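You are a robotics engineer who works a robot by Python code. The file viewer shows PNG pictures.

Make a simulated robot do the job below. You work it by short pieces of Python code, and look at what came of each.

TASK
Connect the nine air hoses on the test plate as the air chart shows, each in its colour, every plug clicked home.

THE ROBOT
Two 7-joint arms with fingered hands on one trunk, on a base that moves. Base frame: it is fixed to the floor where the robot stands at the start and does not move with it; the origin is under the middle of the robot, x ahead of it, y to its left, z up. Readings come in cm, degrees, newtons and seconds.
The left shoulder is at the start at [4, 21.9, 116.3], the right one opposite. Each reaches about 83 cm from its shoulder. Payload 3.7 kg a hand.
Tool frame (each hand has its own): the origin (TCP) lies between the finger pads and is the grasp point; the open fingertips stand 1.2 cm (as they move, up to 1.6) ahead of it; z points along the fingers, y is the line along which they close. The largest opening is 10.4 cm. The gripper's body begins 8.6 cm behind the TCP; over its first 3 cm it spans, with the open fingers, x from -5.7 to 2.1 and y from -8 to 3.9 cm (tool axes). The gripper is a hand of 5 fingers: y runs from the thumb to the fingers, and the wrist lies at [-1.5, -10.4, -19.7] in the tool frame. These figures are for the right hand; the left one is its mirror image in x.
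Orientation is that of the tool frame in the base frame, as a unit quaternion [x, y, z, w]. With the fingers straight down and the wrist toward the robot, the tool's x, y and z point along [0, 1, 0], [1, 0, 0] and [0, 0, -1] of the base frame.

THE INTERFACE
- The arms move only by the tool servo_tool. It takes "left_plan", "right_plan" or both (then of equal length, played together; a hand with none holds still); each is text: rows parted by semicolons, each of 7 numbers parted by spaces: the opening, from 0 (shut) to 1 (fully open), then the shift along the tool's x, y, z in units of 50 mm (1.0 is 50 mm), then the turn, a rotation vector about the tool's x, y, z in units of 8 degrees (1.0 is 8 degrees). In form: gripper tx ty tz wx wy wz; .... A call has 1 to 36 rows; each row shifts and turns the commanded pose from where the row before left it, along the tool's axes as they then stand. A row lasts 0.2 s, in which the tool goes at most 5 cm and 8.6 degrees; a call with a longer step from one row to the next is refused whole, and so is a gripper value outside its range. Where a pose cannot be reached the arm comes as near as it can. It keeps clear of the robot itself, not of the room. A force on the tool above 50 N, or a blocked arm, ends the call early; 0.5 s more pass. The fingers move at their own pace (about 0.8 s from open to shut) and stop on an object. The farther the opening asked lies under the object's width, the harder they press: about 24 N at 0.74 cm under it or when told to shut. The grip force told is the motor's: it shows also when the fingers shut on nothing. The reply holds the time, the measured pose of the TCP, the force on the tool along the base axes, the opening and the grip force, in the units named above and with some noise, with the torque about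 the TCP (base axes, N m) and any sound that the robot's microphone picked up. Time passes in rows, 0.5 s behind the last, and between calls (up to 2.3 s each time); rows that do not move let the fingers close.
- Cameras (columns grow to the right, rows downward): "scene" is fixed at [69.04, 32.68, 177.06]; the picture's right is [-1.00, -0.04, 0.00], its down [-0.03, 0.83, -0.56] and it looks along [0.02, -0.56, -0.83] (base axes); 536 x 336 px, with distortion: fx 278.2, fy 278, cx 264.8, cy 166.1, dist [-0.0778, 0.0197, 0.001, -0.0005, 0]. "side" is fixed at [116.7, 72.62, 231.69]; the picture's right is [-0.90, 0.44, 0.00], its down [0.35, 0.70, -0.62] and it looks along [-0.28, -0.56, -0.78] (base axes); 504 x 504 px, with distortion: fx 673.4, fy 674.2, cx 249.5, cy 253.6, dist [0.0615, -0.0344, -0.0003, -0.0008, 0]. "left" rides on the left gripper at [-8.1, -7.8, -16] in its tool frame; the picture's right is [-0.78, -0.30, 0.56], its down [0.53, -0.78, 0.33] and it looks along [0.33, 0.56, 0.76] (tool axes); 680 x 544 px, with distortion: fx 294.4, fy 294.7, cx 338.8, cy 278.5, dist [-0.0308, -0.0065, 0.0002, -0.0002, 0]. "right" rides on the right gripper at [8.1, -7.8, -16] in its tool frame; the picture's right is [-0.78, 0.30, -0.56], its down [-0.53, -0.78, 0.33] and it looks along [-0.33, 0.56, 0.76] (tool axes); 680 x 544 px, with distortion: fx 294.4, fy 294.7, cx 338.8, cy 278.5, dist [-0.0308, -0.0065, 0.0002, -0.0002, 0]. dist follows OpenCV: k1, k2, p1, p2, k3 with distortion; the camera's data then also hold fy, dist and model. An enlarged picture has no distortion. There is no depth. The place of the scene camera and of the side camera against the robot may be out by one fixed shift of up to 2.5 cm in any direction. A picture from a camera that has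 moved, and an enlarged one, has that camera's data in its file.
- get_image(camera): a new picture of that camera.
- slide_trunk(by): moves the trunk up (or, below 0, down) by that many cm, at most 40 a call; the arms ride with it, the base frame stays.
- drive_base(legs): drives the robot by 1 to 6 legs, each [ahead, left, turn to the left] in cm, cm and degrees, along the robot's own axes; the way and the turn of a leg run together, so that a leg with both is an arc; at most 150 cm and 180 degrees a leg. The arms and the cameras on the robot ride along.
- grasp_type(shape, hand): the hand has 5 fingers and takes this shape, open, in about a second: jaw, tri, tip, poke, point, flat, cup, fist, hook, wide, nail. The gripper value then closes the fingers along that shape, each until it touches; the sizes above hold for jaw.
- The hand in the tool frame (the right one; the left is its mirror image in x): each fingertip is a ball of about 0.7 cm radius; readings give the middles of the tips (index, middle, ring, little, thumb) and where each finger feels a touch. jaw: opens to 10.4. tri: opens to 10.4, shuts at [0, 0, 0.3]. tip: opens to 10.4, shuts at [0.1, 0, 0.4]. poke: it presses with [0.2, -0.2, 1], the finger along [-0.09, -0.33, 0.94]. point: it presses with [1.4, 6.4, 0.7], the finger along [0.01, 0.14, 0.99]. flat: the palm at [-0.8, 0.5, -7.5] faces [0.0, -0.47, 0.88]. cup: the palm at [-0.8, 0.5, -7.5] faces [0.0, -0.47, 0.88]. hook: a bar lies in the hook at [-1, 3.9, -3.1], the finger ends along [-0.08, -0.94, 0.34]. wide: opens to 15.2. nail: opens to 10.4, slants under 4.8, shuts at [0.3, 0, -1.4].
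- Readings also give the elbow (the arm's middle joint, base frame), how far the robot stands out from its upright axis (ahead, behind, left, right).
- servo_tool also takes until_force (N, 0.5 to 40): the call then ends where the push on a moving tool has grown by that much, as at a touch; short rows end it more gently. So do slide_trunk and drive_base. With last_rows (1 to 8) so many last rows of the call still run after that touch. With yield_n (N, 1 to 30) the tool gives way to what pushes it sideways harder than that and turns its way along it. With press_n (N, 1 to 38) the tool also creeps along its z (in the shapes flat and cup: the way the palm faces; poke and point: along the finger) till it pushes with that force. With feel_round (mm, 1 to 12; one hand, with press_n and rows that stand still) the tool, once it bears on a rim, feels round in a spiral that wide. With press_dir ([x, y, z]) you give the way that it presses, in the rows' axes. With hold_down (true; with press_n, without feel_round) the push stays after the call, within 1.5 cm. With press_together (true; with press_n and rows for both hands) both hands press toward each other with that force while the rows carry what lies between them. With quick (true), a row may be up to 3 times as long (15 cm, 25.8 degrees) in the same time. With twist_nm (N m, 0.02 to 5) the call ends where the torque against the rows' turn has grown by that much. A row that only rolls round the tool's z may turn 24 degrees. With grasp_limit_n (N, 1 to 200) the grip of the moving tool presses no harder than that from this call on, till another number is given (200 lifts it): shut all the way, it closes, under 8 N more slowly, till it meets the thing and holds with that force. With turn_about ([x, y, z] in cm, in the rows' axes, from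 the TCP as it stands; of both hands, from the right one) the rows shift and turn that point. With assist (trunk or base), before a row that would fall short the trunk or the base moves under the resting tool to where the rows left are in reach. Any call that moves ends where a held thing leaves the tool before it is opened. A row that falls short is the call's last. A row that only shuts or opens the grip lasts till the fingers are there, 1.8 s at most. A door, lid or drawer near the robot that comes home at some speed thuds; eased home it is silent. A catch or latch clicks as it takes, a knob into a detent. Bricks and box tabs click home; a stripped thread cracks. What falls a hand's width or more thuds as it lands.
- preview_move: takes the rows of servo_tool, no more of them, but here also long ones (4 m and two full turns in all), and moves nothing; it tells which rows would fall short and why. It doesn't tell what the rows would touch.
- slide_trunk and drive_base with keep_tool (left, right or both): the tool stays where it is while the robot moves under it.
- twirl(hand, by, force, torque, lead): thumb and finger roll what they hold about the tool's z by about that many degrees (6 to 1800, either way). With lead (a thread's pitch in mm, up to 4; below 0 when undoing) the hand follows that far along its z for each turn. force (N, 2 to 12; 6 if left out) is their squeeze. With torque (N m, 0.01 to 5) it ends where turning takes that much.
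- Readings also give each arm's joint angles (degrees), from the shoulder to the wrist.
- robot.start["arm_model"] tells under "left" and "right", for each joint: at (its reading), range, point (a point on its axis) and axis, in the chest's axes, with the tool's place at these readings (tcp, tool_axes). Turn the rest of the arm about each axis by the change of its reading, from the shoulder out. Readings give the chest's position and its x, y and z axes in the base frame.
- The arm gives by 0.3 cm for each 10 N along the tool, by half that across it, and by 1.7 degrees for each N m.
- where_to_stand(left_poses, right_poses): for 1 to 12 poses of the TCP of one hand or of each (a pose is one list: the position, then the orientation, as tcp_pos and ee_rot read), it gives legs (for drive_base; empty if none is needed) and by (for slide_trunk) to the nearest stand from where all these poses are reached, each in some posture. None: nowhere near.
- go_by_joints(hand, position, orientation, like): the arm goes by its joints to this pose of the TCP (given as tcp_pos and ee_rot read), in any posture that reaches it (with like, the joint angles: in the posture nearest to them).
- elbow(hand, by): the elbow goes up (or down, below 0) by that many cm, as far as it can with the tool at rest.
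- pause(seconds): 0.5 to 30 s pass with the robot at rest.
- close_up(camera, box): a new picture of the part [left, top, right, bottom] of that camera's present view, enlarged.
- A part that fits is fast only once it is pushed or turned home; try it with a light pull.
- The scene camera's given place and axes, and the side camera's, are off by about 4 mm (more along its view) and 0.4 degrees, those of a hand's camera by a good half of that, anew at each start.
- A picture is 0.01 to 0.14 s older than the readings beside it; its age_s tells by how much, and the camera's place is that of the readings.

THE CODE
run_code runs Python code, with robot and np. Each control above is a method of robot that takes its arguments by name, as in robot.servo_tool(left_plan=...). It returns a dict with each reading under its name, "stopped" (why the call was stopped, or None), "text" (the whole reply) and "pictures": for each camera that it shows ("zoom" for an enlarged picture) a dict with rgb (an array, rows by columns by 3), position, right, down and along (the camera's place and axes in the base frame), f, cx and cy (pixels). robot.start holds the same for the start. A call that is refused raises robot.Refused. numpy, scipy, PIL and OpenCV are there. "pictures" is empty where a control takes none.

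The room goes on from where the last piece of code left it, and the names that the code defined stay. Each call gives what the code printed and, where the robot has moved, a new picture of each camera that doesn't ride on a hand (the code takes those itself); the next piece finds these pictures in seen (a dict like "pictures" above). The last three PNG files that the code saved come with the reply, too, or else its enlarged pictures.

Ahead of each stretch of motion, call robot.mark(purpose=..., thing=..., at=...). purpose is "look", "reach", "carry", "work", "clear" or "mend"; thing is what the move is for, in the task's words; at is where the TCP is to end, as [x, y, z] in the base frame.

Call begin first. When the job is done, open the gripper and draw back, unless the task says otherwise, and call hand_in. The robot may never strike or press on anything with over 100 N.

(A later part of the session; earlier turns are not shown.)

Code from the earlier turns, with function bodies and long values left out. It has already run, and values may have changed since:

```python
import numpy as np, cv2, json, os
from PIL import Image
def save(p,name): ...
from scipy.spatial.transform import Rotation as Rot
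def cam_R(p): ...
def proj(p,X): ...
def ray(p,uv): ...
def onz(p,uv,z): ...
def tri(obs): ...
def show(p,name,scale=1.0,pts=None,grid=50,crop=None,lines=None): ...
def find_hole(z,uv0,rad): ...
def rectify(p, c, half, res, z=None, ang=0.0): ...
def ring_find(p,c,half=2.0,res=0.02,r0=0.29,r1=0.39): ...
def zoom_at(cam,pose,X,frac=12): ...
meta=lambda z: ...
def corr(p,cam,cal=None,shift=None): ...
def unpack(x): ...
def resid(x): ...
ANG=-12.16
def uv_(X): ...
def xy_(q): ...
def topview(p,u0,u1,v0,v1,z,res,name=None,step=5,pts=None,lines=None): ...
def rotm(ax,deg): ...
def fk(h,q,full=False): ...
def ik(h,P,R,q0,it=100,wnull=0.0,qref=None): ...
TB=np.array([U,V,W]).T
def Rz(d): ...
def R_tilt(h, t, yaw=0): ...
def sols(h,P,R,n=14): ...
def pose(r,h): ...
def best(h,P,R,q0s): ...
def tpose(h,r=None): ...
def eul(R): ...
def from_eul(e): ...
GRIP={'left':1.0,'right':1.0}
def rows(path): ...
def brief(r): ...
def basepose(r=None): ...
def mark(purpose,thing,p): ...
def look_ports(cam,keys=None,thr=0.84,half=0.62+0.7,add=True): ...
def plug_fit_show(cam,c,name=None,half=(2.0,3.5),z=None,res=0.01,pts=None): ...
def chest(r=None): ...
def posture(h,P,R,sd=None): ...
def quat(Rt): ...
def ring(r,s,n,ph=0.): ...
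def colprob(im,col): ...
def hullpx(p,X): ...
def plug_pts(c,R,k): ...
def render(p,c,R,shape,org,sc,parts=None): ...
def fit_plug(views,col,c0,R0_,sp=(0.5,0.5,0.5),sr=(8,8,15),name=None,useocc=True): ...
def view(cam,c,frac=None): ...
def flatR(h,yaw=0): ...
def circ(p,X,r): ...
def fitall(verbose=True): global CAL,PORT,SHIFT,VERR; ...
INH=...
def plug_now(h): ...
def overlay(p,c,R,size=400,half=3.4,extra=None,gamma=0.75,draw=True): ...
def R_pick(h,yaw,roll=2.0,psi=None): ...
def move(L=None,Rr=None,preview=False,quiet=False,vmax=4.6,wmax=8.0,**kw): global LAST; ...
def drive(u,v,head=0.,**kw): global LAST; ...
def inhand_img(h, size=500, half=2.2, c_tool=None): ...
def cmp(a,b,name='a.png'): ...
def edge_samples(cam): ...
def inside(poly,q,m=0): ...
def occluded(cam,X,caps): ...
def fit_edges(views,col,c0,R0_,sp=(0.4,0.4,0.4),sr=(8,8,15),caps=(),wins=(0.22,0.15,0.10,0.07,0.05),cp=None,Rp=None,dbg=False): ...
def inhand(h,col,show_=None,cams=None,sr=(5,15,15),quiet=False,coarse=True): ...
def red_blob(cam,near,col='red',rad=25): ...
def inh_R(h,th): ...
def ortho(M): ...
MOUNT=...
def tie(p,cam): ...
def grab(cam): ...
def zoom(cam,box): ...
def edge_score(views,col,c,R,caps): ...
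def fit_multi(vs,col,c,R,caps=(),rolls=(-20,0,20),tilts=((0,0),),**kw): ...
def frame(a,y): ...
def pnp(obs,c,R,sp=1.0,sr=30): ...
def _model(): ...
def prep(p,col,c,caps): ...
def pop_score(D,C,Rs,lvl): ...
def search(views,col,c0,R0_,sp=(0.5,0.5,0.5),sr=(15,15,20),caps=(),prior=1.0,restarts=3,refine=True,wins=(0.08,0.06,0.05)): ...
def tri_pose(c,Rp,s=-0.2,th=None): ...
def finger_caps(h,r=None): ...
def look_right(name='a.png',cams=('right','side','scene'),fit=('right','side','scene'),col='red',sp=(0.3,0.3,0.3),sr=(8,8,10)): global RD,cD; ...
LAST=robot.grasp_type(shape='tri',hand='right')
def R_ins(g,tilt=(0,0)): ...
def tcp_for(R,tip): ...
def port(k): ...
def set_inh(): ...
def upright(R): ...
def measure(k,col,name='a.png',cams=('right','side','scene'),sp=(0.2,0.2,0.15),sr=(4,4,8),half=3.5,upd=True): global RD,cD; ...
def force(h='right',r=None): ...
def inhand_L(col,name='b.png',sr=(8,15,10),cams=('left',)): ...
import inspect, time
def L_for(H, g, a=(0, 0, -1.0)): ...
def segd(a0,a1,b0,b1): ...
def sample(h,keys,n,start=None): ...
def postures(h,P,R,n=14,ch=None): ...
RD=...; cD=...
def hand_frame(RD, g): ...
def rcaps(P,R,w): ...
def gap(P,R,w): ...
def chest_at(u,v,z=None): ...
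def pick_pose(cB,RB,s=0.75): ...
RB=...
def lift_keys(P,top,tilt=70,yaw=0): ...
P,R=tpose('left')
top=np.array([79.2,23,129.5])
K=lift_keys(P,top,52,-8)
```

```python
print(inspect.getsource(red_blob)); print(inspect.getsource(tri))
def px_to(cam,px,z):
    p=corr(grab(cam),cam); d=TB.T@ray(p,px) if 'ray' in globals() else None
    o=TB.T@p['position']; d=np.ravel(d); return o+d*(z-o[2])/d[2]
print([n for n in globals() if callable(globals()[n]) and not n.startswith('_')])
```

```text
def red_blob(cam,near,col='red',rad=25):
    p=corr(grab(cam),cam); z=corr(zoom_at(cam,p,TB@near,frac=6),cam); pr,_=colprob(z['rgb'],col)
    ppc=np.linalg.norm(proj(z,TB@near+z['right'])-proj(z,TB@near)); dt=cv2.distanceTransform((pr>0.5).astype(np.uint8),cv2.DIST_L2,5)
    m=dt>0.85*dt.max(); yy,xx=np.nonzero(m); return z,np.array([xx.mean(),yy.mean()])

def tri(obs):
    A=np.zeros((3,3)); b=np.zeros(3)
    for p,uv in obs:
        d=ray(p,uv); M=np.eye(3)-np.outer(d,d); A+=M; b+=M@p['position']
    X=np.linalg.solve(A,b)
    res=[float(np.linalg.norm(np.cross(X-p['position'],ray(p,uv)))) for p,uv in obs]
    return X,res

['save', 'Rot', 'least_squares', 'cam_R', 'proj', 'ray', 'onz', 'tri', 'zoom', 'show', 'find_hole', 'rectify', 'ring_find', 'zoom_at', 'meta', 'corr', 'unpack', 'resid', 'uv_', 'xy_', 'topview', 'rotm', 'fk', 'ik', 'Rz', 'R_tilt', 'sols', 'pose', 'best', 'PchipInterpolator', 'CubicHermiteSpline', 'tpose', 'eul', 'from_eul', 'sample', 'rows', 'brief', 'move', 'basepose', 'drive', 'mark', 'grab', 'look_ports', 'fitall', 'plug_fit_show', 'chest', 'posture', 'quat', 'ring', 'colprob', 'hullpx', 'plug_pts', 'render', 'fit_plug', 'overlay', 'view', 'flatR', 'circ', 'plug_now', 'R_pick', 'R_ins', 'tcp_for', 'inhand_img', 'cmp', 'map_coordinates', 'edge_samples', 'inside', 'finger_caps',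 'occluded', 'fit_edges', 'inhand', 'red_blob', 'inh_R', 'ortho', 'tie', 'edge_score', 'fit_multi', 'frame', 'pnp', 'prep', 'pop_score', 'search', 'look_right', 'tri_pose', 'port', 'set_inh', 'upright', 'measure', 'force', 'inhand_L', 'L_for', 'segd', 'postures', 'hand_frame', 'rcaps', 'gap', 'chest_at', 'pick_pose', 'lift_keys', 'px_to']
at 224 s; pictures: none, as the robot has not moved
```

```python
def locate(col,near,cams=('right','side','scene'),tri_cams=('right','side'),a0=(0,-0.5,-0.87),name='a.png',sr=(25,25,20)):
    global cD,RD
    near=np.array(near,float)
    X,res=tri([red_blob(c,near,col) for c in tri_cams]); cD=TB.T@X; print('blob',cD,res)
    RD=frame(a0,[1,0,0])
    return look_right(name=name,cams=cams,fit=cams,col=col,sp=(0.3,0.3,0.3),sr=sr)
g0=px_to('right',(243,385),88); print(g0)
locate('blue',g0);
```

```text
[78.27  5.22 88.  ]
blob [81.22  2.86 79.58] [2.177395533992645, 2.177395533992644]
scores [-11.5, -11.6] edges 22 inliers 20
plug [81.61  2.7  79.67] [ 0.27 -0.53 -0.8 ] in hand [-1.78  1.26 22.55] [-0.52  0.43  0.73] tips in plug frame [array([-12.96,   5.67, -17.32]), array([-14.1 ,   4.68, -16.38]), array([-12.45,   1.53, -18.82])]
at 224 s; pictures: a.png
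```

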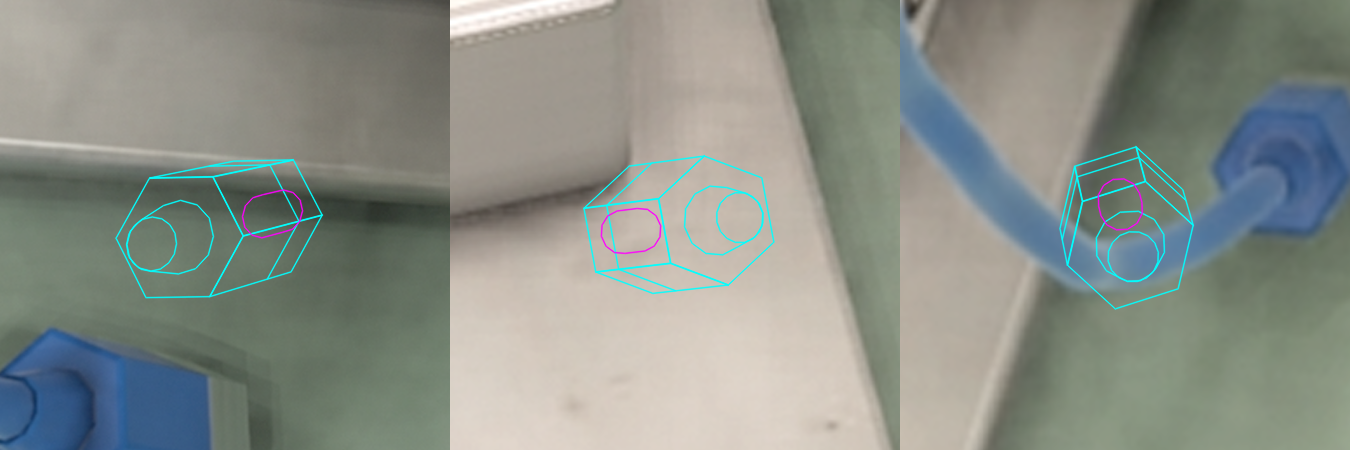

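```python
def locate(col,g0,a0=(0,-0.5,-0.87),cams=('right','side','scene'),name='a.png',sr=(25,25,20),sp=(0.4,0.4,0.4)):
    global cD,RD
    cD=np.array(g0,float); RD=frame(a0,[1,0,0])
    return look_right(name=name,cams=cams,fit=cams,col=col,sp=sp,sr=sr)
locate('blue',px_to('right',(243,385),88.3));
```

```text
scores [94.0, 93.9] edges 154 inliers 139
plug [78.23  5.08 88.07] [ 0.04 -0.6  -0.8 ] in hand [ 0.55 -2.69 14.39] [-0.66  0.23  0.71] tips in plug frame [array([-8.71,  7.82, -9.09]), array([-9.97,  7.48, -7.88]), array([-9.72,  3.54, -9.62])]
at 224 s; pictures: a.png
```

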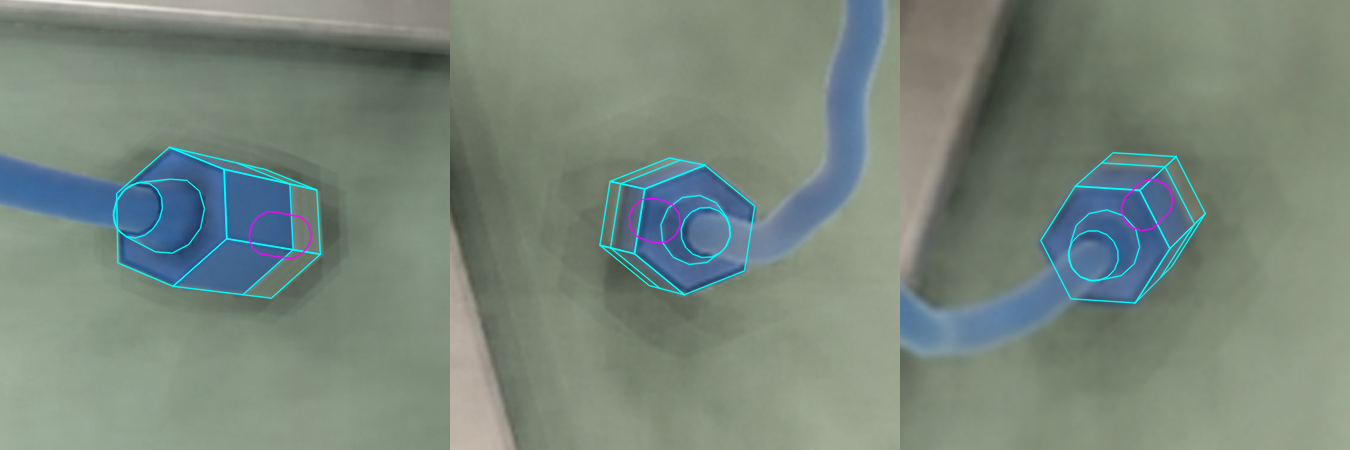

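```python
def stand_keys(g=0,s=-0.1,back=1.8):
    Rp=frame(RD[:,2],Rz(g)@[1,0,0]); T,RR=tri_pose(cD,Rp,s=s); up=-RD[:,2]
    return T,RR,[(8,T+up*4.5-RR[:,0]*4,RR,0.25),(14,T+up*back,RR,0.25)]
for g in(0,-15,15):
    T,RR,K=stand_keys(g); print(g,T,eul(RR),end=' '); move(Rr=K+[(18,T,RR,None)],preview=True)
```

```text
0 [78.14  5.27 88.48] [  0.57 -21.66  -1.77] 18 rows: every row is in reach
-15 [78.12  5.29 88.47] [-12.01 -20.5   -9.49] 18 rows: every row is in reach
15 [78.16  5.26 88.49] [ 13.09 -21.23   5.96] 19 rows: every row is in reach
at 224 s; pictures: scene, side
```

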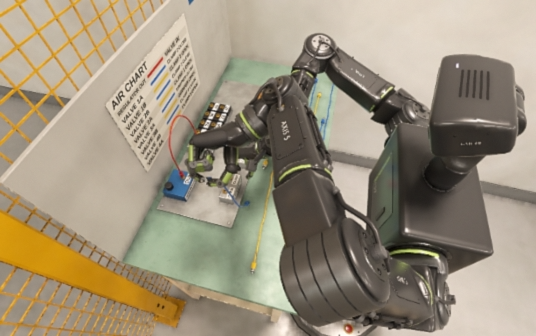

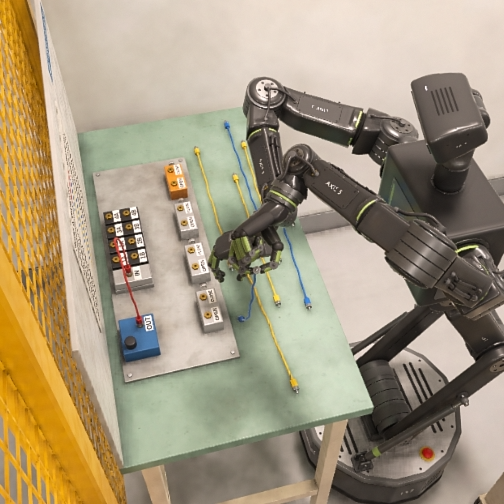

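```python
T,RR,K=stand_keys(-3)
mark('reach','blue hose, far plug',T)
move(Rr=K)
look_right(col='blue',sp=(0.3,0.3,0.2),sr=(8,8,15)); save(grab('right'),'b.png')
```

```text
t=227.2 stopped=None
 l P[ 79.32  23.38 129.43] e[-7.9 52.1  0. ] F[ 0.  -0.1 -0.9] w=0.75 gf=24.0 q[ 143   14 -112  100   83 -102   44]
 r P[78.03  6.51 89.87] e[ -1.9 -21.5  -3.2] F[-0.3 -0.3 -0.4] w=2.58 gf=0.0 q[  92    5 -118  102   49  -91  101]
  | left_touch: [[-0.22, 0.63, -1.31], -, -, -, [-0.36, -0.87, -1.3]]
  | right joints allow a turn about the tool's z of: [100.0, -200.0]
  | stops so far: 2
scores [21.7, 21.6] edges 63 inliers 63
plug [78.23  5.49 87.79] [ 0.03 -0.65 -0.76] in hand [-0.19  0.11  2.31] [-0.32  0.    0.95] tips in plug frame [array([ 1.02,  1.78, -2.18]), array([-0.58,  2.18, -1.51]), array([-1.18, -2.06, -2.01])]
at 227 s; pictures: scene, side, a.png, b.png
```

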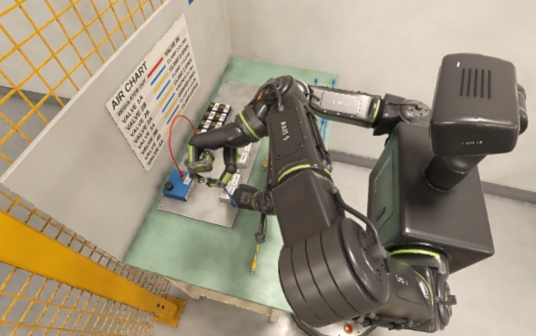

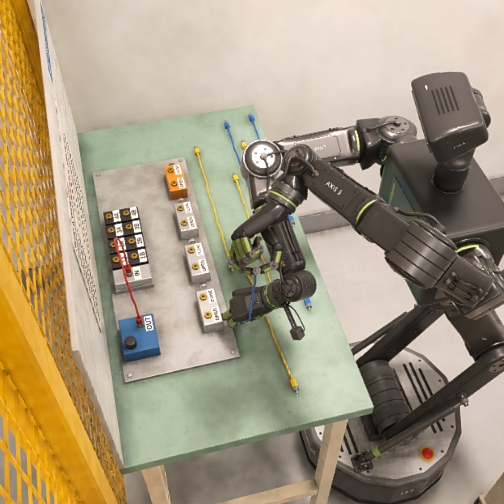

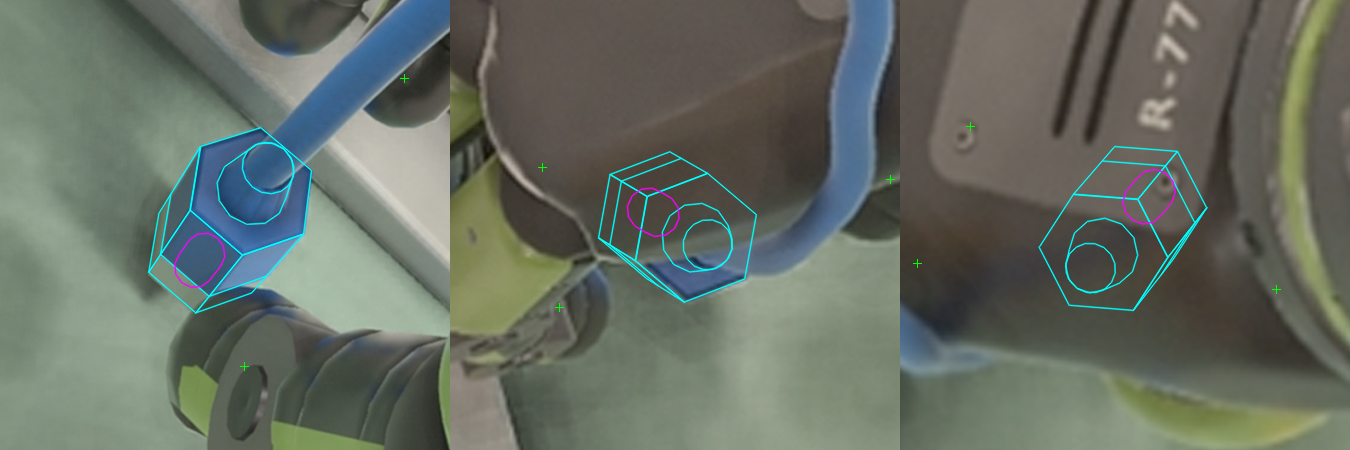

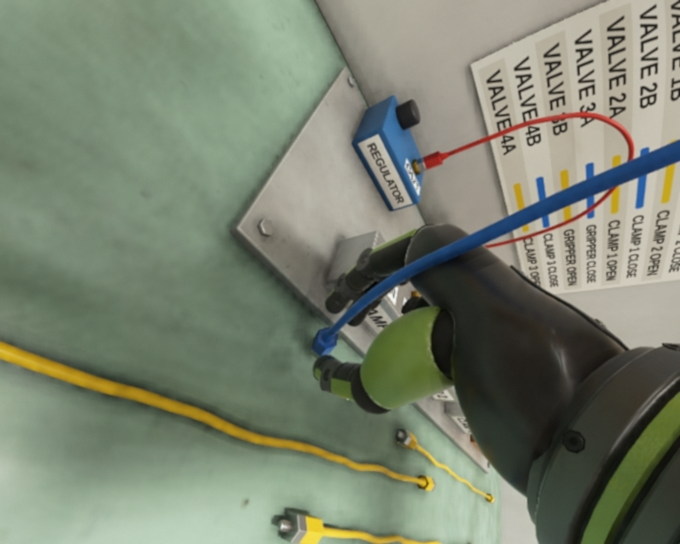

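```python
def on_table(w=0.6):
    global cD
    p=grab('right'); d=TB.T@p['position']-cD; dz=85.94-(cD[2]+2.66*RD[2,2]); cD=cD+w*d*dz/d[2]
def take_standing(g=None,s=-0.15):
    P,R=tpose('right'); Rp=frame(RD[:,2],R[:,1]); T,RR=tri_pose(cD,Rp,s=s)
    move(Rr=[(4,T,RR,0.21),(5,T,RR,0.2),(6,T,RR,0.0),(9,T,RR,0.0)],grasp_limit_n=7.5); print('target',T)
on_table(); take_standing()
look_right(col='blue',sp=(0.2,0.2,0.2),sr=(8,8,20)); print(np.array(LAST['right_fingertips'])[[0,1,4]])
```

```text
t=230.2 stopped=None
 l P[ 79.31  23.39 129.44] e[-7.9 52.1  0. ] F[ 1.2  0.1 -0.6] w=0.75 gf=23.9 q[ 143   14 -112  100   83 -102   44]
 r P[78.    6.07 88.45] e[ -2.  -25.5  -3.5] F[0.3 0.8 0.5] w=0.31 gf=6.0 q[  90    3 -120   99   49  -92  100]
  | left_mean force: [-0.07, -0.06, -0.52]
  | left_touch: [[-0.14, 0.62, -1.24], -, -, -, [-0.28, -0.91, -1.43]]
  | right_mean force: [-0.1, -0.06, 0.4]
  | right_touch: [[0.73, 0.55, 0.43], [-0.37, 0.3, 0.89], -, -, [0.1, -0.66, 0.4]]
  | right joints allow a turn about the tool's z of: [90.0, -190.0]
  | stops so far: 2
target [78.07  5.85 88.33]
scores [16.2, 16.0] edges 75 inliers 70
plug [78.1   6.06 87.77] [ 0.03 -0.66 -0.75] in hand [0.3  0.06 0.62] [-0.27 -0.    0.96] tips in plug frame [array([ 0.59,  0.77, -0.15]), array([-1.21,  0.71,  0.02]), array([-0.54, -1.32, -0.17])]
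[[ 0.84  0.87  0.62]
 [-0.93  0.67  0.3 ]
 [-0.08 -1.3   0.34]]
at 230 s; pictures: scene, side, a.png
```

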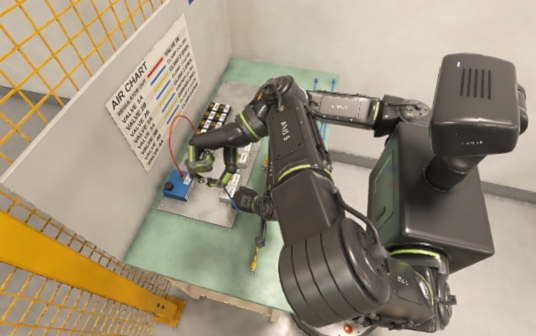

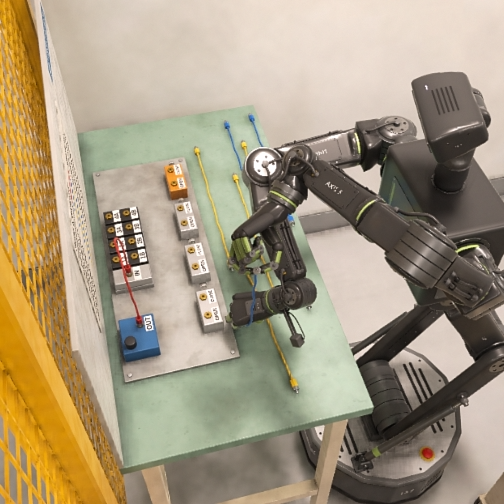

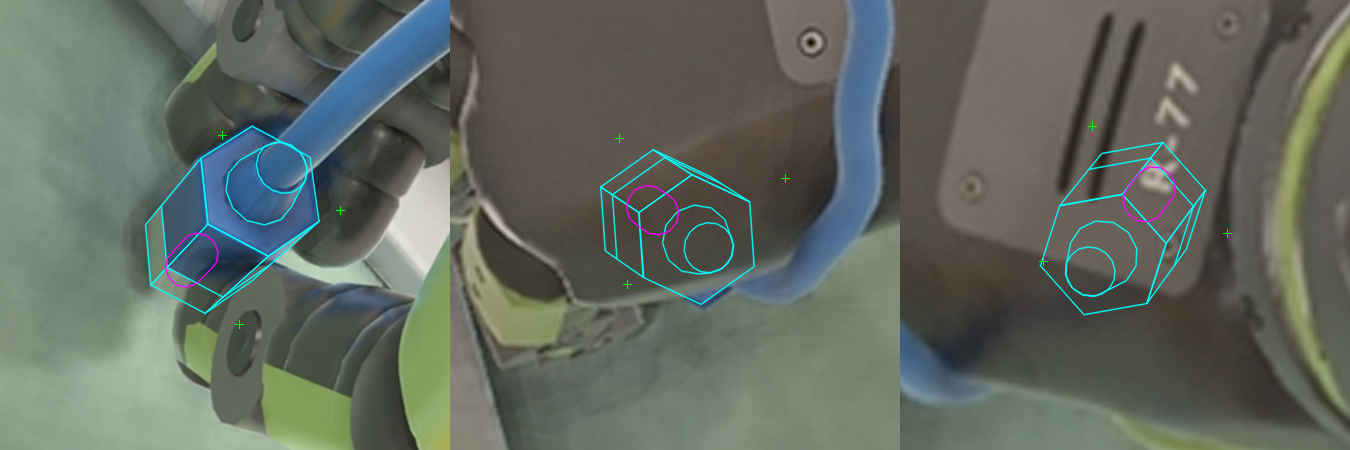

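```python
set_inh(); P,R=tpose('right'); Ri=R_ins(-12)
PLn,RLn=tpose('left')
KR=[(3,P+[0,0.5,1.8],R,None),(12,[80,2,99],Ri,None)]
KL=[(12,[80,22,128],R_tilt('left',42,-3),None)]
if move(L=KL,Rr=KR,preview=True):
    mark('carry','blue hose plug to VALVE 1A',[80,2,99])
    move(L=KL,Rr=KR)
    cD,RD=plug_now('right'); look_right(col='blue',sp=(0.3,0.3,0.3),sr=(10,10,20)); set_inh(); print(np.array(LAST['right_fingertips'])[[0,1,4]])
```

```text
12 rows: every row is in reach
t=233.1 stopped=None
 l P[ 79.78  21.61 127.92] e[-3.2 42.  -0. ] F[-0.3  0.1 -0.5] w=0.75 gf=23.9 q[ 140   14 -109   95   86 -101   50]
 r P[80.14  1.84 98.79] e[-11.9  15.7   0.1] F[ 0.4  0.6 -0.5] w=0.32 gf=7.5 q[  96   39 -106  121   47  -70  111]
  | left_touch: [[-0.24, 0.6, -1.35], -, -, -, [-0.32, -0.96, -1.36]]
  | right_touch: [[0.7, 0.53, 0.36], [-0.4, 0.35, 0.48], -, -, [0.17, -0.74, 0.33]]
  | left joints allow a turn about the tool's z of: [110.0, -70.0]
  | right joints allow a turn about the tool's z of: [90.0, -60.0]
  | stops so far: 2
scores [103.9, 103.8] edges 204 inliers 187
plug [80.21  2.34 98.73] [-0.01  0.01 -1.  ] in hand [ 0.47 -0.03  0.2 ] [-0.27 -0.01  0.96] tips in plug frame [array([0.56, 1.02, 0.2 ]), array([-1.26,  0.56,  0.42]), array([-0.65, -1.14,  0.3 ])]
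[[ 0.89  1.02  0.53]
 [-0.89  0.45  0.26]
 [-0.17 -1.21  0.33]]
at 233 s; pictures: scene, side, a.png
```

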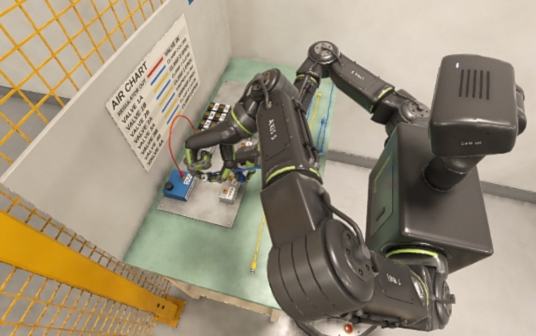

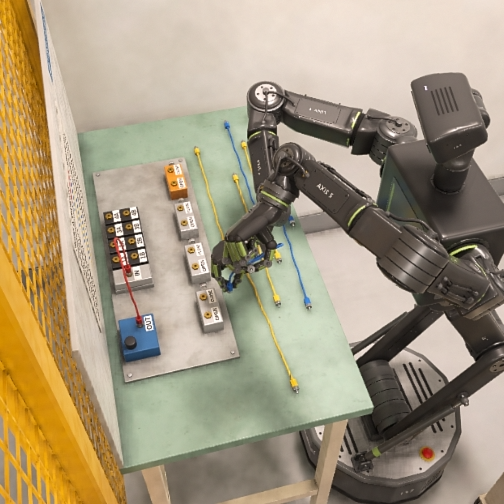

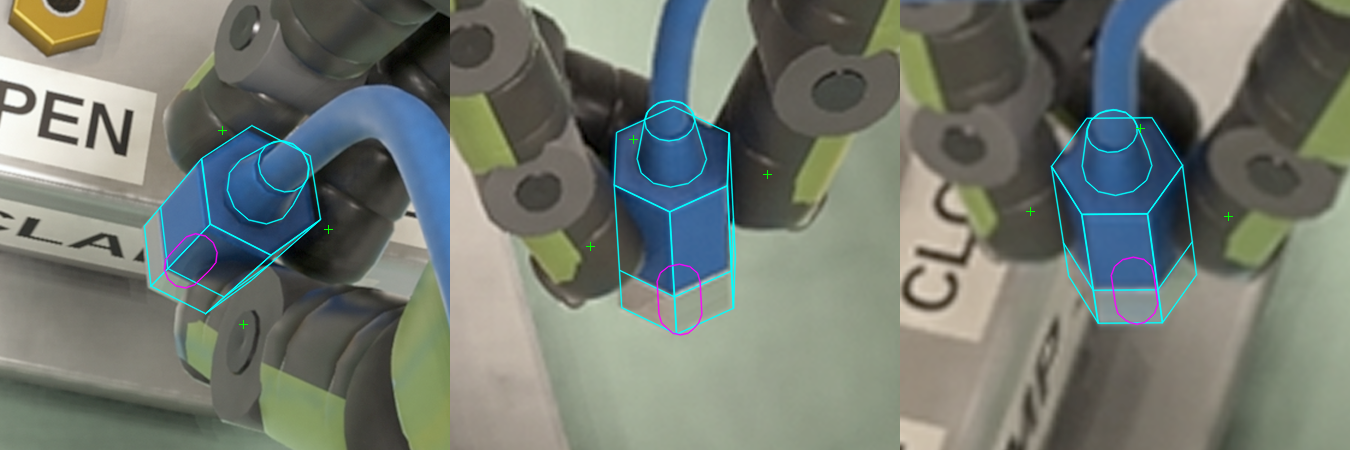

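```python
mark('carry','blue hose plug to VALVE 1A',tpose('right')[0]+[0,-18,0])
drive(32.3,-8.0)
print(np.array(LAST['right_fingertips'])[[0,1,4]])
cD,RD=plug_now('right'); look_right(col='blue',sp=(0.2,0.2,0.2),sr=(6,6,10)); set_inh(); save(grab('right'),'b.png')
```

```text
base (array([32.25, -8.38,  0.  ]), -12.1) [29.94, -15.0, 121.98]
t=235.6 stopped=None
 l P[ 79.73   3.83 128.01] e[-3.1 41.7  0. ] F[-0.   1.  -0.3] w=0.75 gf=24.0 q[ 140   14 -109   95   86 -101   50]
 r P[ 79.96 -16.1   98.96] e[-11.9  15.7   0.2] F[ 0.2  0.4 -0.8] w=0.25 gf=7.2 q[  96   39 -106  121   47  -70  111]
  | left_touch: [[-0.22, 0.7, -1.34], -, -, -, [-0.2, -0.9, -1.44]]
  | right_touch: [[0.79, 0.56, 0.48], [-0.39, 0.27, 0.44], -, -, [0.1, -0.64, 0.34]]
  | stops so far: 2
[[ 0.89  1.02  0.53]
 [-0.92  0.37  0.17]
 [-0.17 -1.21  0.33]]
scores [78.5, 78.4] edges 187 inliers 163
plug [ 80.04 -15.3   98.65] [ 0.   -0.01 -1.  ] in hand [ 0.69 -0.08  0.51] [-0.28  0.01  0.96] tips in plug frame [array([ 0.26,  1.09, -0.03]), array([-1.61,  0.53,  0.12]), array([-0.93, -1.09,  0.05])]
at 236 s; pictures: scene, side, a.png, b.png
```

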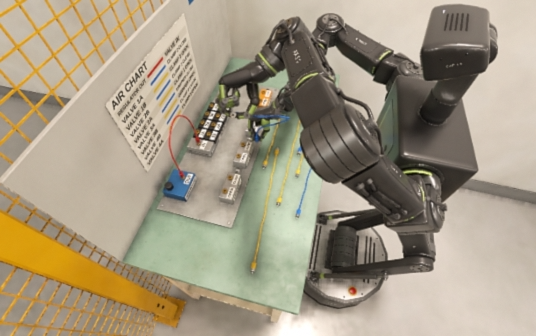

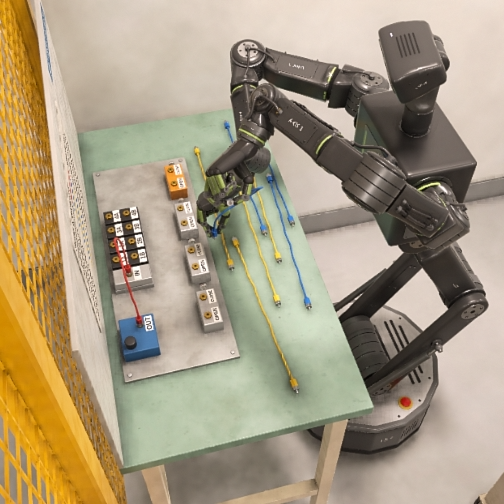

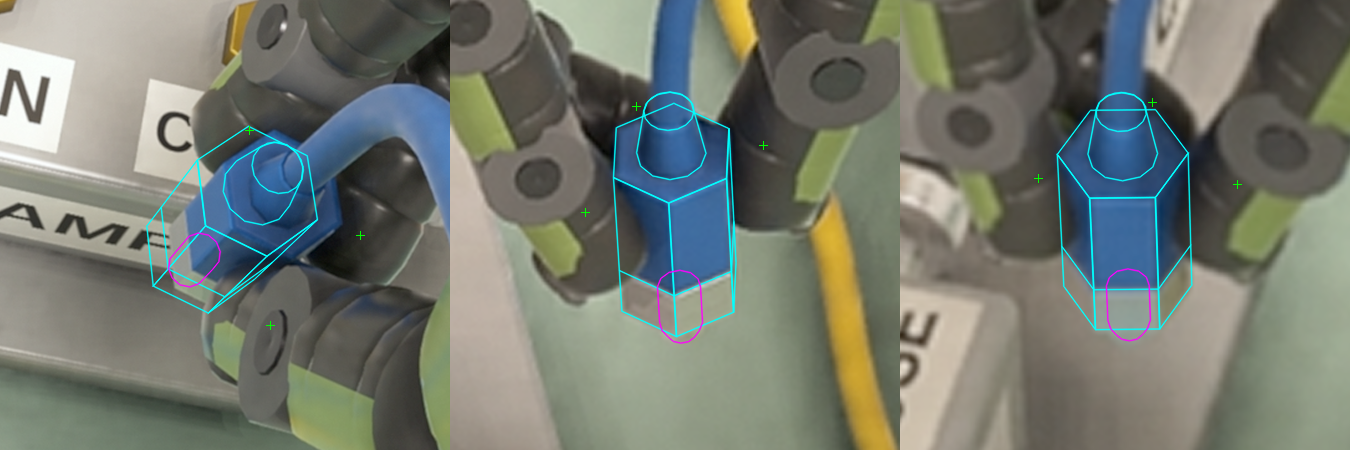

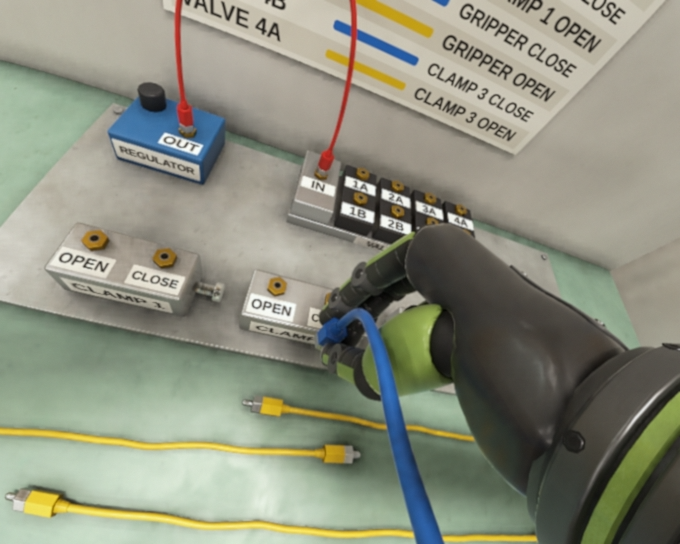

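```python
for cam in('right','left'):
    p=grab(cam); print(cam,TB.T@(np.array(p['rep'])-p['position']),np.degrees(np.linalg.norm(np.array(robot.get_image(camera=cam)['pictures'][cam]['along'])-p['along'])))
def wide(c,fr=(3.2,2.6),name='a.png',cams=('side','scene')):
    ims=[]
    for cam,f in zip(cams,fr):
        z=view(cam,np.array(c,float),frac=f); im=np.asarray(z['rgb']).astype(np.uint8); s=700/im.shape[0]; ims.append(cv2.resize(im,None,fx=s,fy=s,interpolation=cv2.INTER_AREA)[:700])
    Image.fromarray(np.hstack(ims)).save(name)
wide([76,-8,112]); save(grab('left'),'b.png')
```

```text
right [ 0.07  0.31 -0.14] 0.04978668583904776
left [-0.15  0.2   0.01] 0.22368701496771914
at 236 s; pictures: a.png, b.png
```

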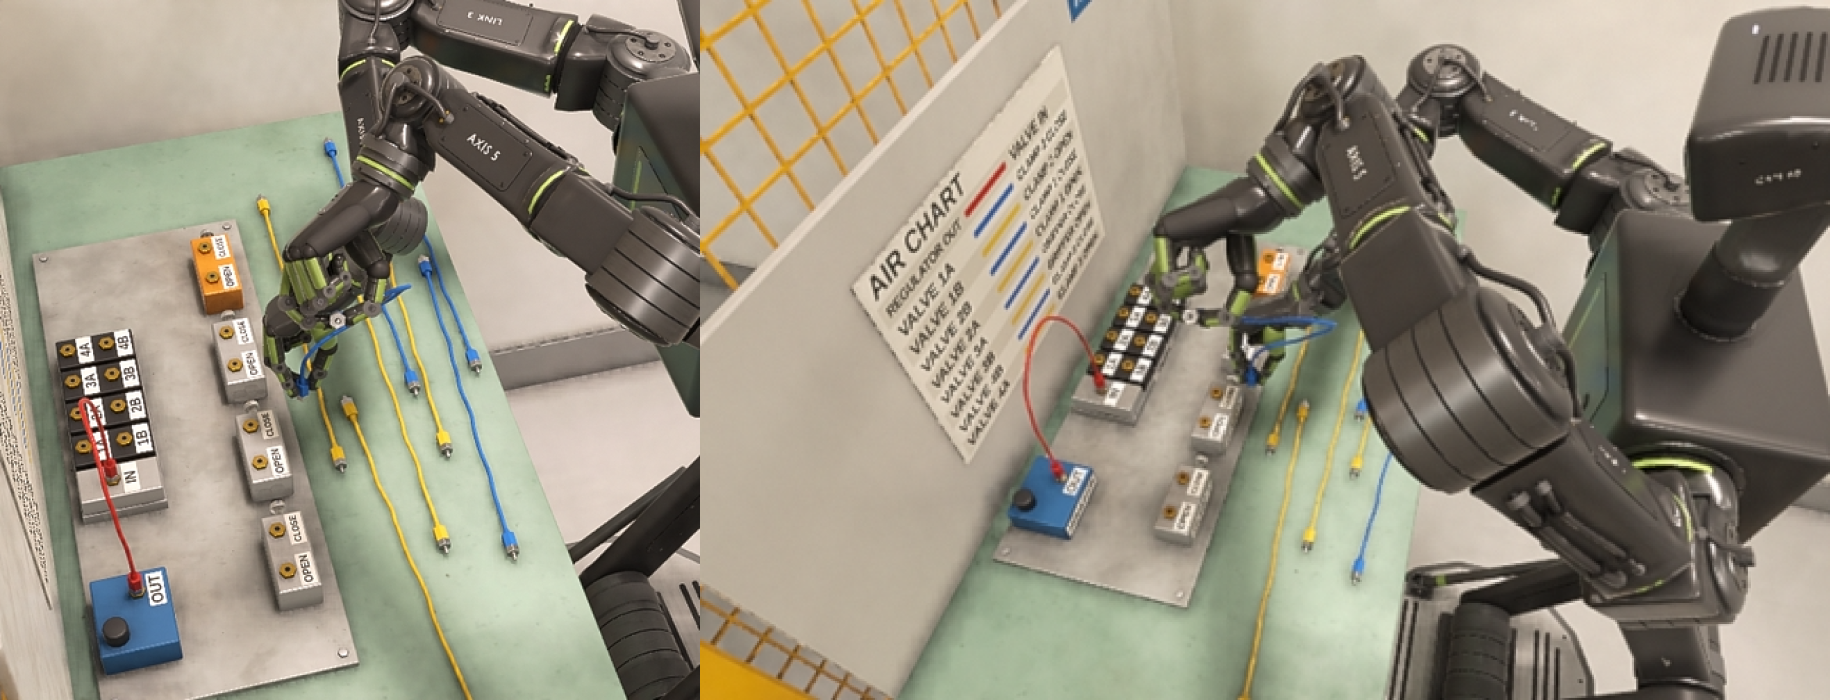

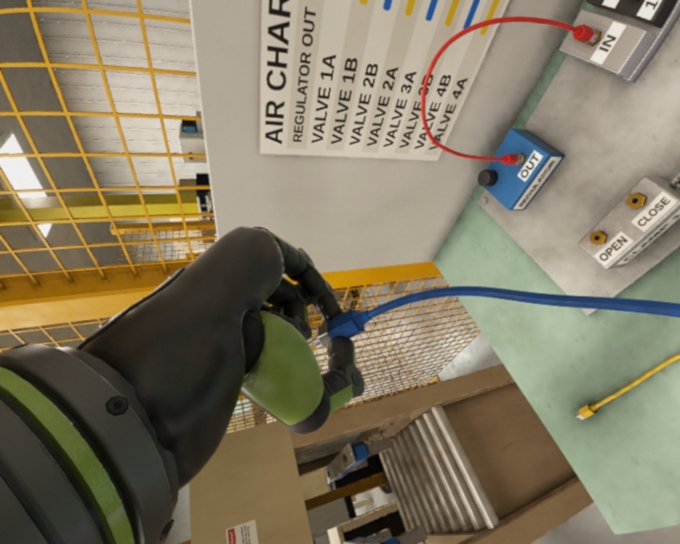

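```python
TIE=True
_tie=tie
def tie(p,cam):
    if TIE: return _tie(p,cam)
    p=dict(p); p['rep']=p['position']
    for k in('position','right','down','along'): p[k]=np.array(p[k],float)
    return p
def cam_tcp(h):
    p=robot.get_image(camera=h)['pictures'][h]; C=np.array([p['right'],p['down'],p['along']]); R=ortho(C.T@MOUNT[h][1]) ; return TB.T@(np.array(p['position'])-R@MOUNT[h][0]),TB.T@R
for h in('left','right'):
    P,R=cam_tcp(h); P0,R0_=tpose(h); print(h,P-P0,np.degrees(Rot.from_matrix(R@R0_.T).as_rotvec()))
TIE=False
look_right(col='blue',sp=(0.2,0.2,0.2),sr=(6,6,10));
TIE=True
```

```text
left [-0.21  0.24  0.04] [0.13 0.07 0.18]
right [ 0.08  0.29 -0.14] [-0.06 -0.02  0.01]
scores [111.7, 111.5] edges 255 inliers 214
plug [ 80.05 -15.27  98.7 ] [ 0.  0. -1.] in hand [ 0.73 -0.08  0.47] [-0.27  0.    0.96] tips in plug frame [array([0.21, 1.09, 0.01]), array([-1.65,  0.51,  0.15]), array([-0.95, -1.1 ,  0.1 ])]
at 236 s; pictures: a.png
```

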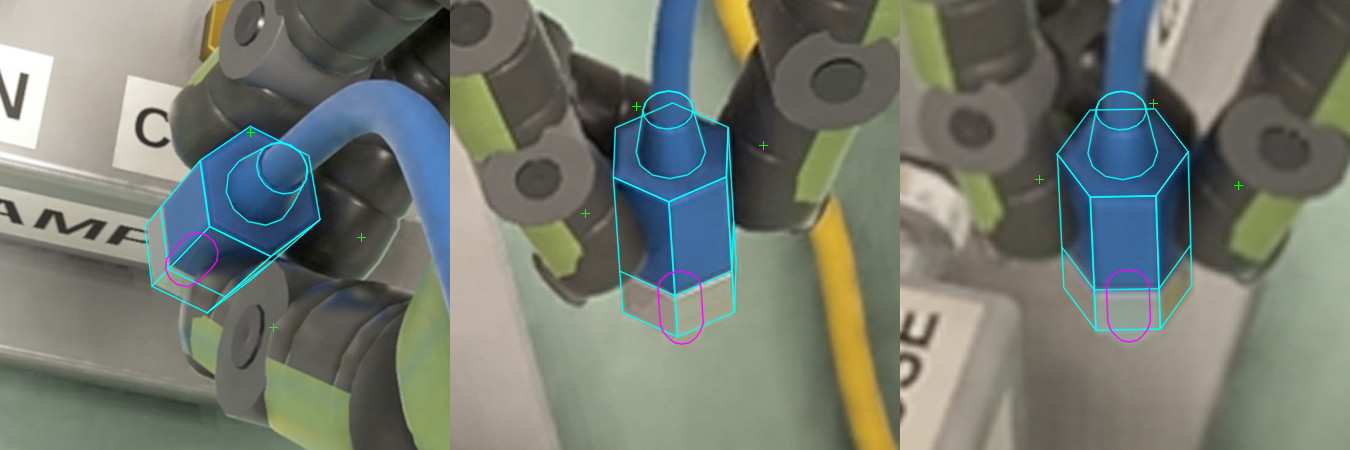

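```python
def port_res(ks,cam='right'):
    global TIE
    keep=TIE
    for k in ks:
        out=[]
        for TIE in(True,False):
            z=view(cam,port(k),frac=10)
            if z is None: continue
            g=cv2.cvtColor(np.asarray(z['rgb']).astype(np.uint8),cv2.COLOR_RGB2GRAY).astype(float); c=proj(z,TB@port(k))[0]
            ppc=np.linalg.norm(proj(z,TB@port(k)+z['right'])[0]-c); yy,xx=np.mgrid[:g.shape[0],:g.shape[1]]
            near=np.hypot(xx-c[0],yy-c[1])<0.65*ppc; gs=cv2.GaussianBlur(g,(0,0),0.08*ppc); lo=gs[near].min()
            m=(near&(gs<lo+18)).astype(np.uint8); n,lab,st,ce=cv2.connectedComponentsWithStats(m); i=1+np.argmax(st[1:,4])
            d=ray(z,ce[i]); d=np.ravel(d); X=z['position']+d*(91.63-z['position'][2])/d[2]; out.append((TB.T@X-port(k))[:2])
        print(k,*out)
    TIE=keep
port_res(['C1O','C1C','C2O','1A','1B','2A'])
```

```text
C1O [ 0.1  -0.22] [ 0.09 -0.03]
C1C [ 0.08 -0.27] [ 0.08 -0.04]
C2O [ 0.06 -0.34] [ 0.06 -0.05]
1A [-0.28  0.6 ] [ 0.03 -0.05]
1B [-0.24  0.59] [ 0.03 -0.05]
2A [-0.29  0.62] [ 0.02 -0.04]
at 236 s; pictures: 1014_zoom.png, 1016_zoom.png, 1018_zoom.png
```

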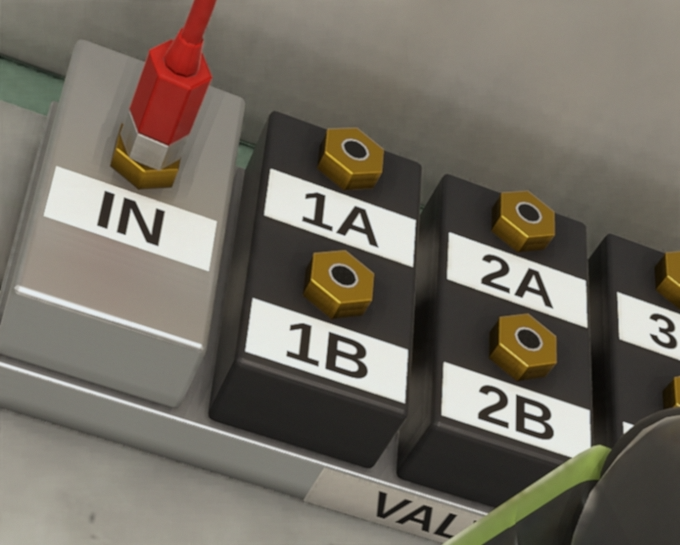

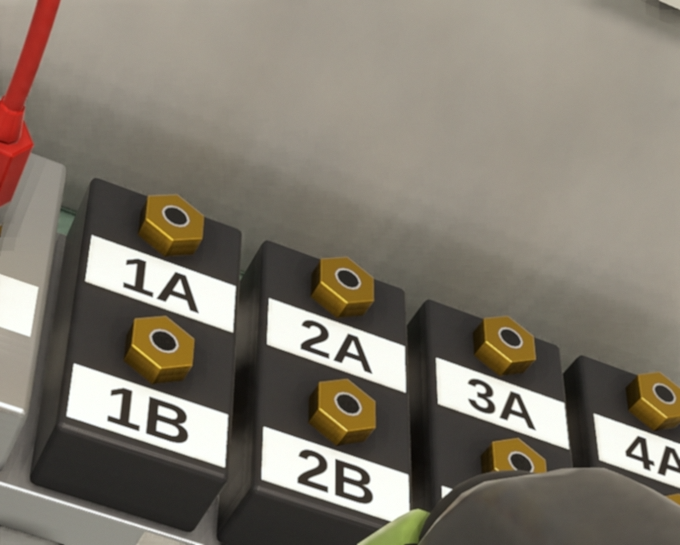

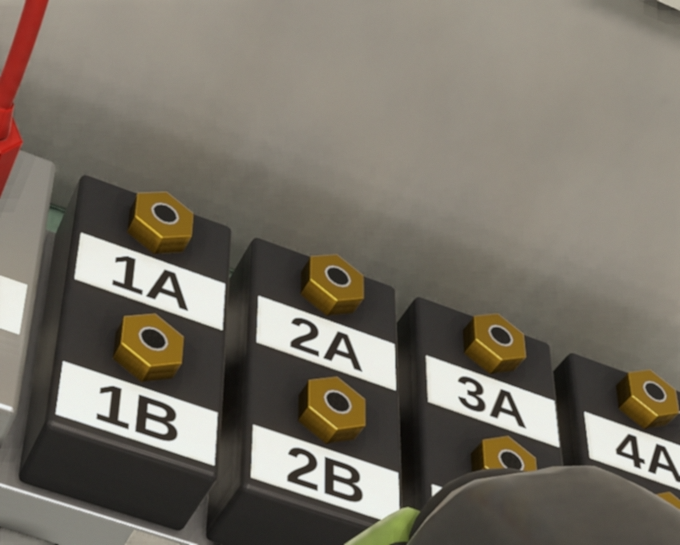

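```python
TIE=False
def sync():
    for h in('left','right'):
        P,R=cam_tcp(h); LAST.setdefault(h+'_raw',LAST[h+'_tcp_pos']); LAST[h+'_tcp_pos']=list(TB@P); LAST[h+'_ee_rot']=list(Rot.from_matrix(TB@R).as_quat())
TGT={}
def move(L=None,Rr=None,preview=False,quiet=False,vmax=4.6,wmax=8.0,**kw):
    global LAST
    n0=max([k[-1][0] for k in (L,Rr) if k]); n=int(np.ceil(n0))
    while True:
        a={}; paths={}; ok=True
        for h,k in(('left',L),('right',Rr)):
            if k:
                k=[(t*n/n0,p,r_,g) for t,p,r_,g in k]
                paths[h]=sample(h,k,n); a[h+'_plan'],ms,mr=rows(paths[h]); ok&=(ms<=vmax and mr<=wmax)
        if ok: break
        n+=1
        if n>36: raise Exception('too many rows')
    if preview:
        r=robot.preview_move(**a); print(n,'rows:',' | '.join(l for l in r['text'].split('\n') if 'fingertips' not in l)); return r['text'].startswith('every row')
    r=robot.servo_tool(**a,**kw); LAST=r; sync()
    for h in paths: GRIP[h]=paths[h][-1][2]; TGT[h]=paths[h][-1][:2]
    if not quiet:
        brief(r); print('  off target',{h:tpose(h)[0]-TGT[h][0] for h in paths})
    return r
def drive(u,v,head=0.,**kw):
    global LAST
    P,hd=basepose(); d=Rz(-hd)@(TB@(np.array([u,v,0])-P)); th=ANG+head-hd
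    if abs(th)<0.8: th=0
    if th:
        t=np.radians(th); A=np.array([[np.sin(t),-(1-np.cos(t))],[1-np.cos(t),np.sin(t)]])/t; d[:2]=np.linalg.solve(A,d[:2])
    LAST=robot.drive_base(legs=[[float(d[0]),float(d[1]),float(th)]],**kw); sync(); print('base',basepose(),LAST['chest position']); brief(LAST)
def brief(r):
    s='t=%.1f stopped=%s'%(r['time_s'],r['stopped'])
    for h in('left','right'):
        P,R=tpose(h,r); s+='\n %s P%s e%s F%s w=%.2f gf=%.1f q%s'%(h[0],P,eul(R).round(1),force(h,r).round(1),r[h+'_grip_width'],r[h+'_gripper_force'],np.array(r[h+'_joint angles']).round().astype(int))
    known=('time_s','left_tcp','left_ee','left_force','left_ft','left_grip','left_shape','left_fingertips','left_joint','left_elbow','right_tcp','right_ee','right_force','right_ft','right_grip','right_shape','right_fingertips','right_joint','right_elbow','trunk travel','robot x','stands out','chest','left joints','right joints','left_mean','right_mean','stops so far')
    for l in r['text'].split('\n'):
        if not l.startswith(known): s+='\n  | '+l
    print(s)
sync(); set_inh(); print(INH['right'][0])
Ri=R_ins(-15); Tp=tcp_for(Ri,port('1A')+[0,0,2.5]); P=tpose('right')[0]
KR=[(9,[95,-19,102],Ri,None),(18,Tp,Ri,None)]
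KL=[(18,[90,6,126],R_tilt('left',30,5),None)]
move(L=KL,Rr=KR,preview=True); print(Tp,eul(Ri))
```

```text
[ 0.48 -0.09  0.26]
18 rows: every row is in reach
[105.78 -19.36  96.9 ] [-15.05  15.57   0.19]
at 236 s; pictures: scene, side
```

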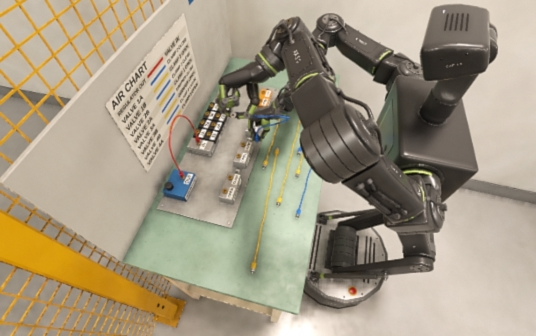

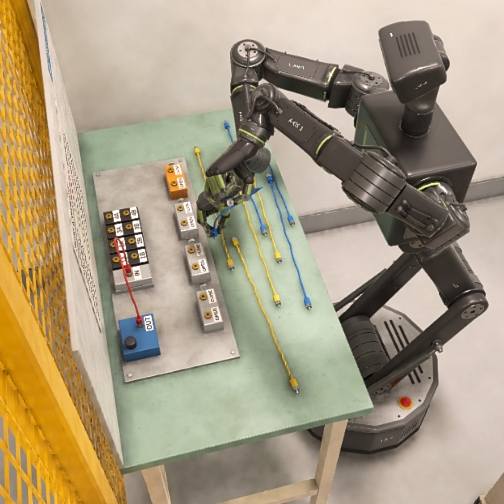

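```python
KL=[(18,[86,-1,122.5],R_tilt('left',28,8),None)]
if move(L=KL,Rr=KR,preview=True):
    mark('carry','blue hose plug to VALVE 1A',Tp)
    move(L=KL,Rr=KR)
    measure('1A','blue'); save(grab('right'),'b.png'); print(np.array(LAST['right_fingertips'])[[0,1,4]])
```

```text
18 rows: every row is in reach
t=240.6 stopped=None
 l P[ 86.18  -0.95 122.49] e[ 8.  28.  -0.1] F[0.  0.3 0.1] w=0.75 gf=24.2 q[ 128    6 -110   76   86  -96   60]
 r P[105.69 -19.52  96.91] e[-14.8  15.8  -0. ] F[ 0.7 -0.8 -0.1] w=0.22 gf=7.1 q[ 87  15 -99  45  72 -46  61]
  | left_touch: [[-0.25, 0.55, -1.29], -, -, -, [-0.25, -0.93, -1.44]]
  | right_touch: [[0.72, 0.54, 0.51], [-0.31, 0.3, 0.42], -, -, [0.12, -0.75, 0.29]]
  off target {'left': array([ 0.18,  0.05, -0.01]), 'right': array([-0.09, -0.16,  0.01])}
scores [92.8, 92.7] edges 204 inliers 167
axis [ 0.01  0.01 -1.  ] in hand [ 0.46 -0.06  0.35] [-0.27  0.01  0.96] tip-port [-0.04 -0.15  2.42]
[[ 0.89  1.02  0.53]
 [-0.92  0.37  0.17]
 [-0.12 -1.1   0.35]]
at 241 s; pictures: scene, side, a.png, b.png
```

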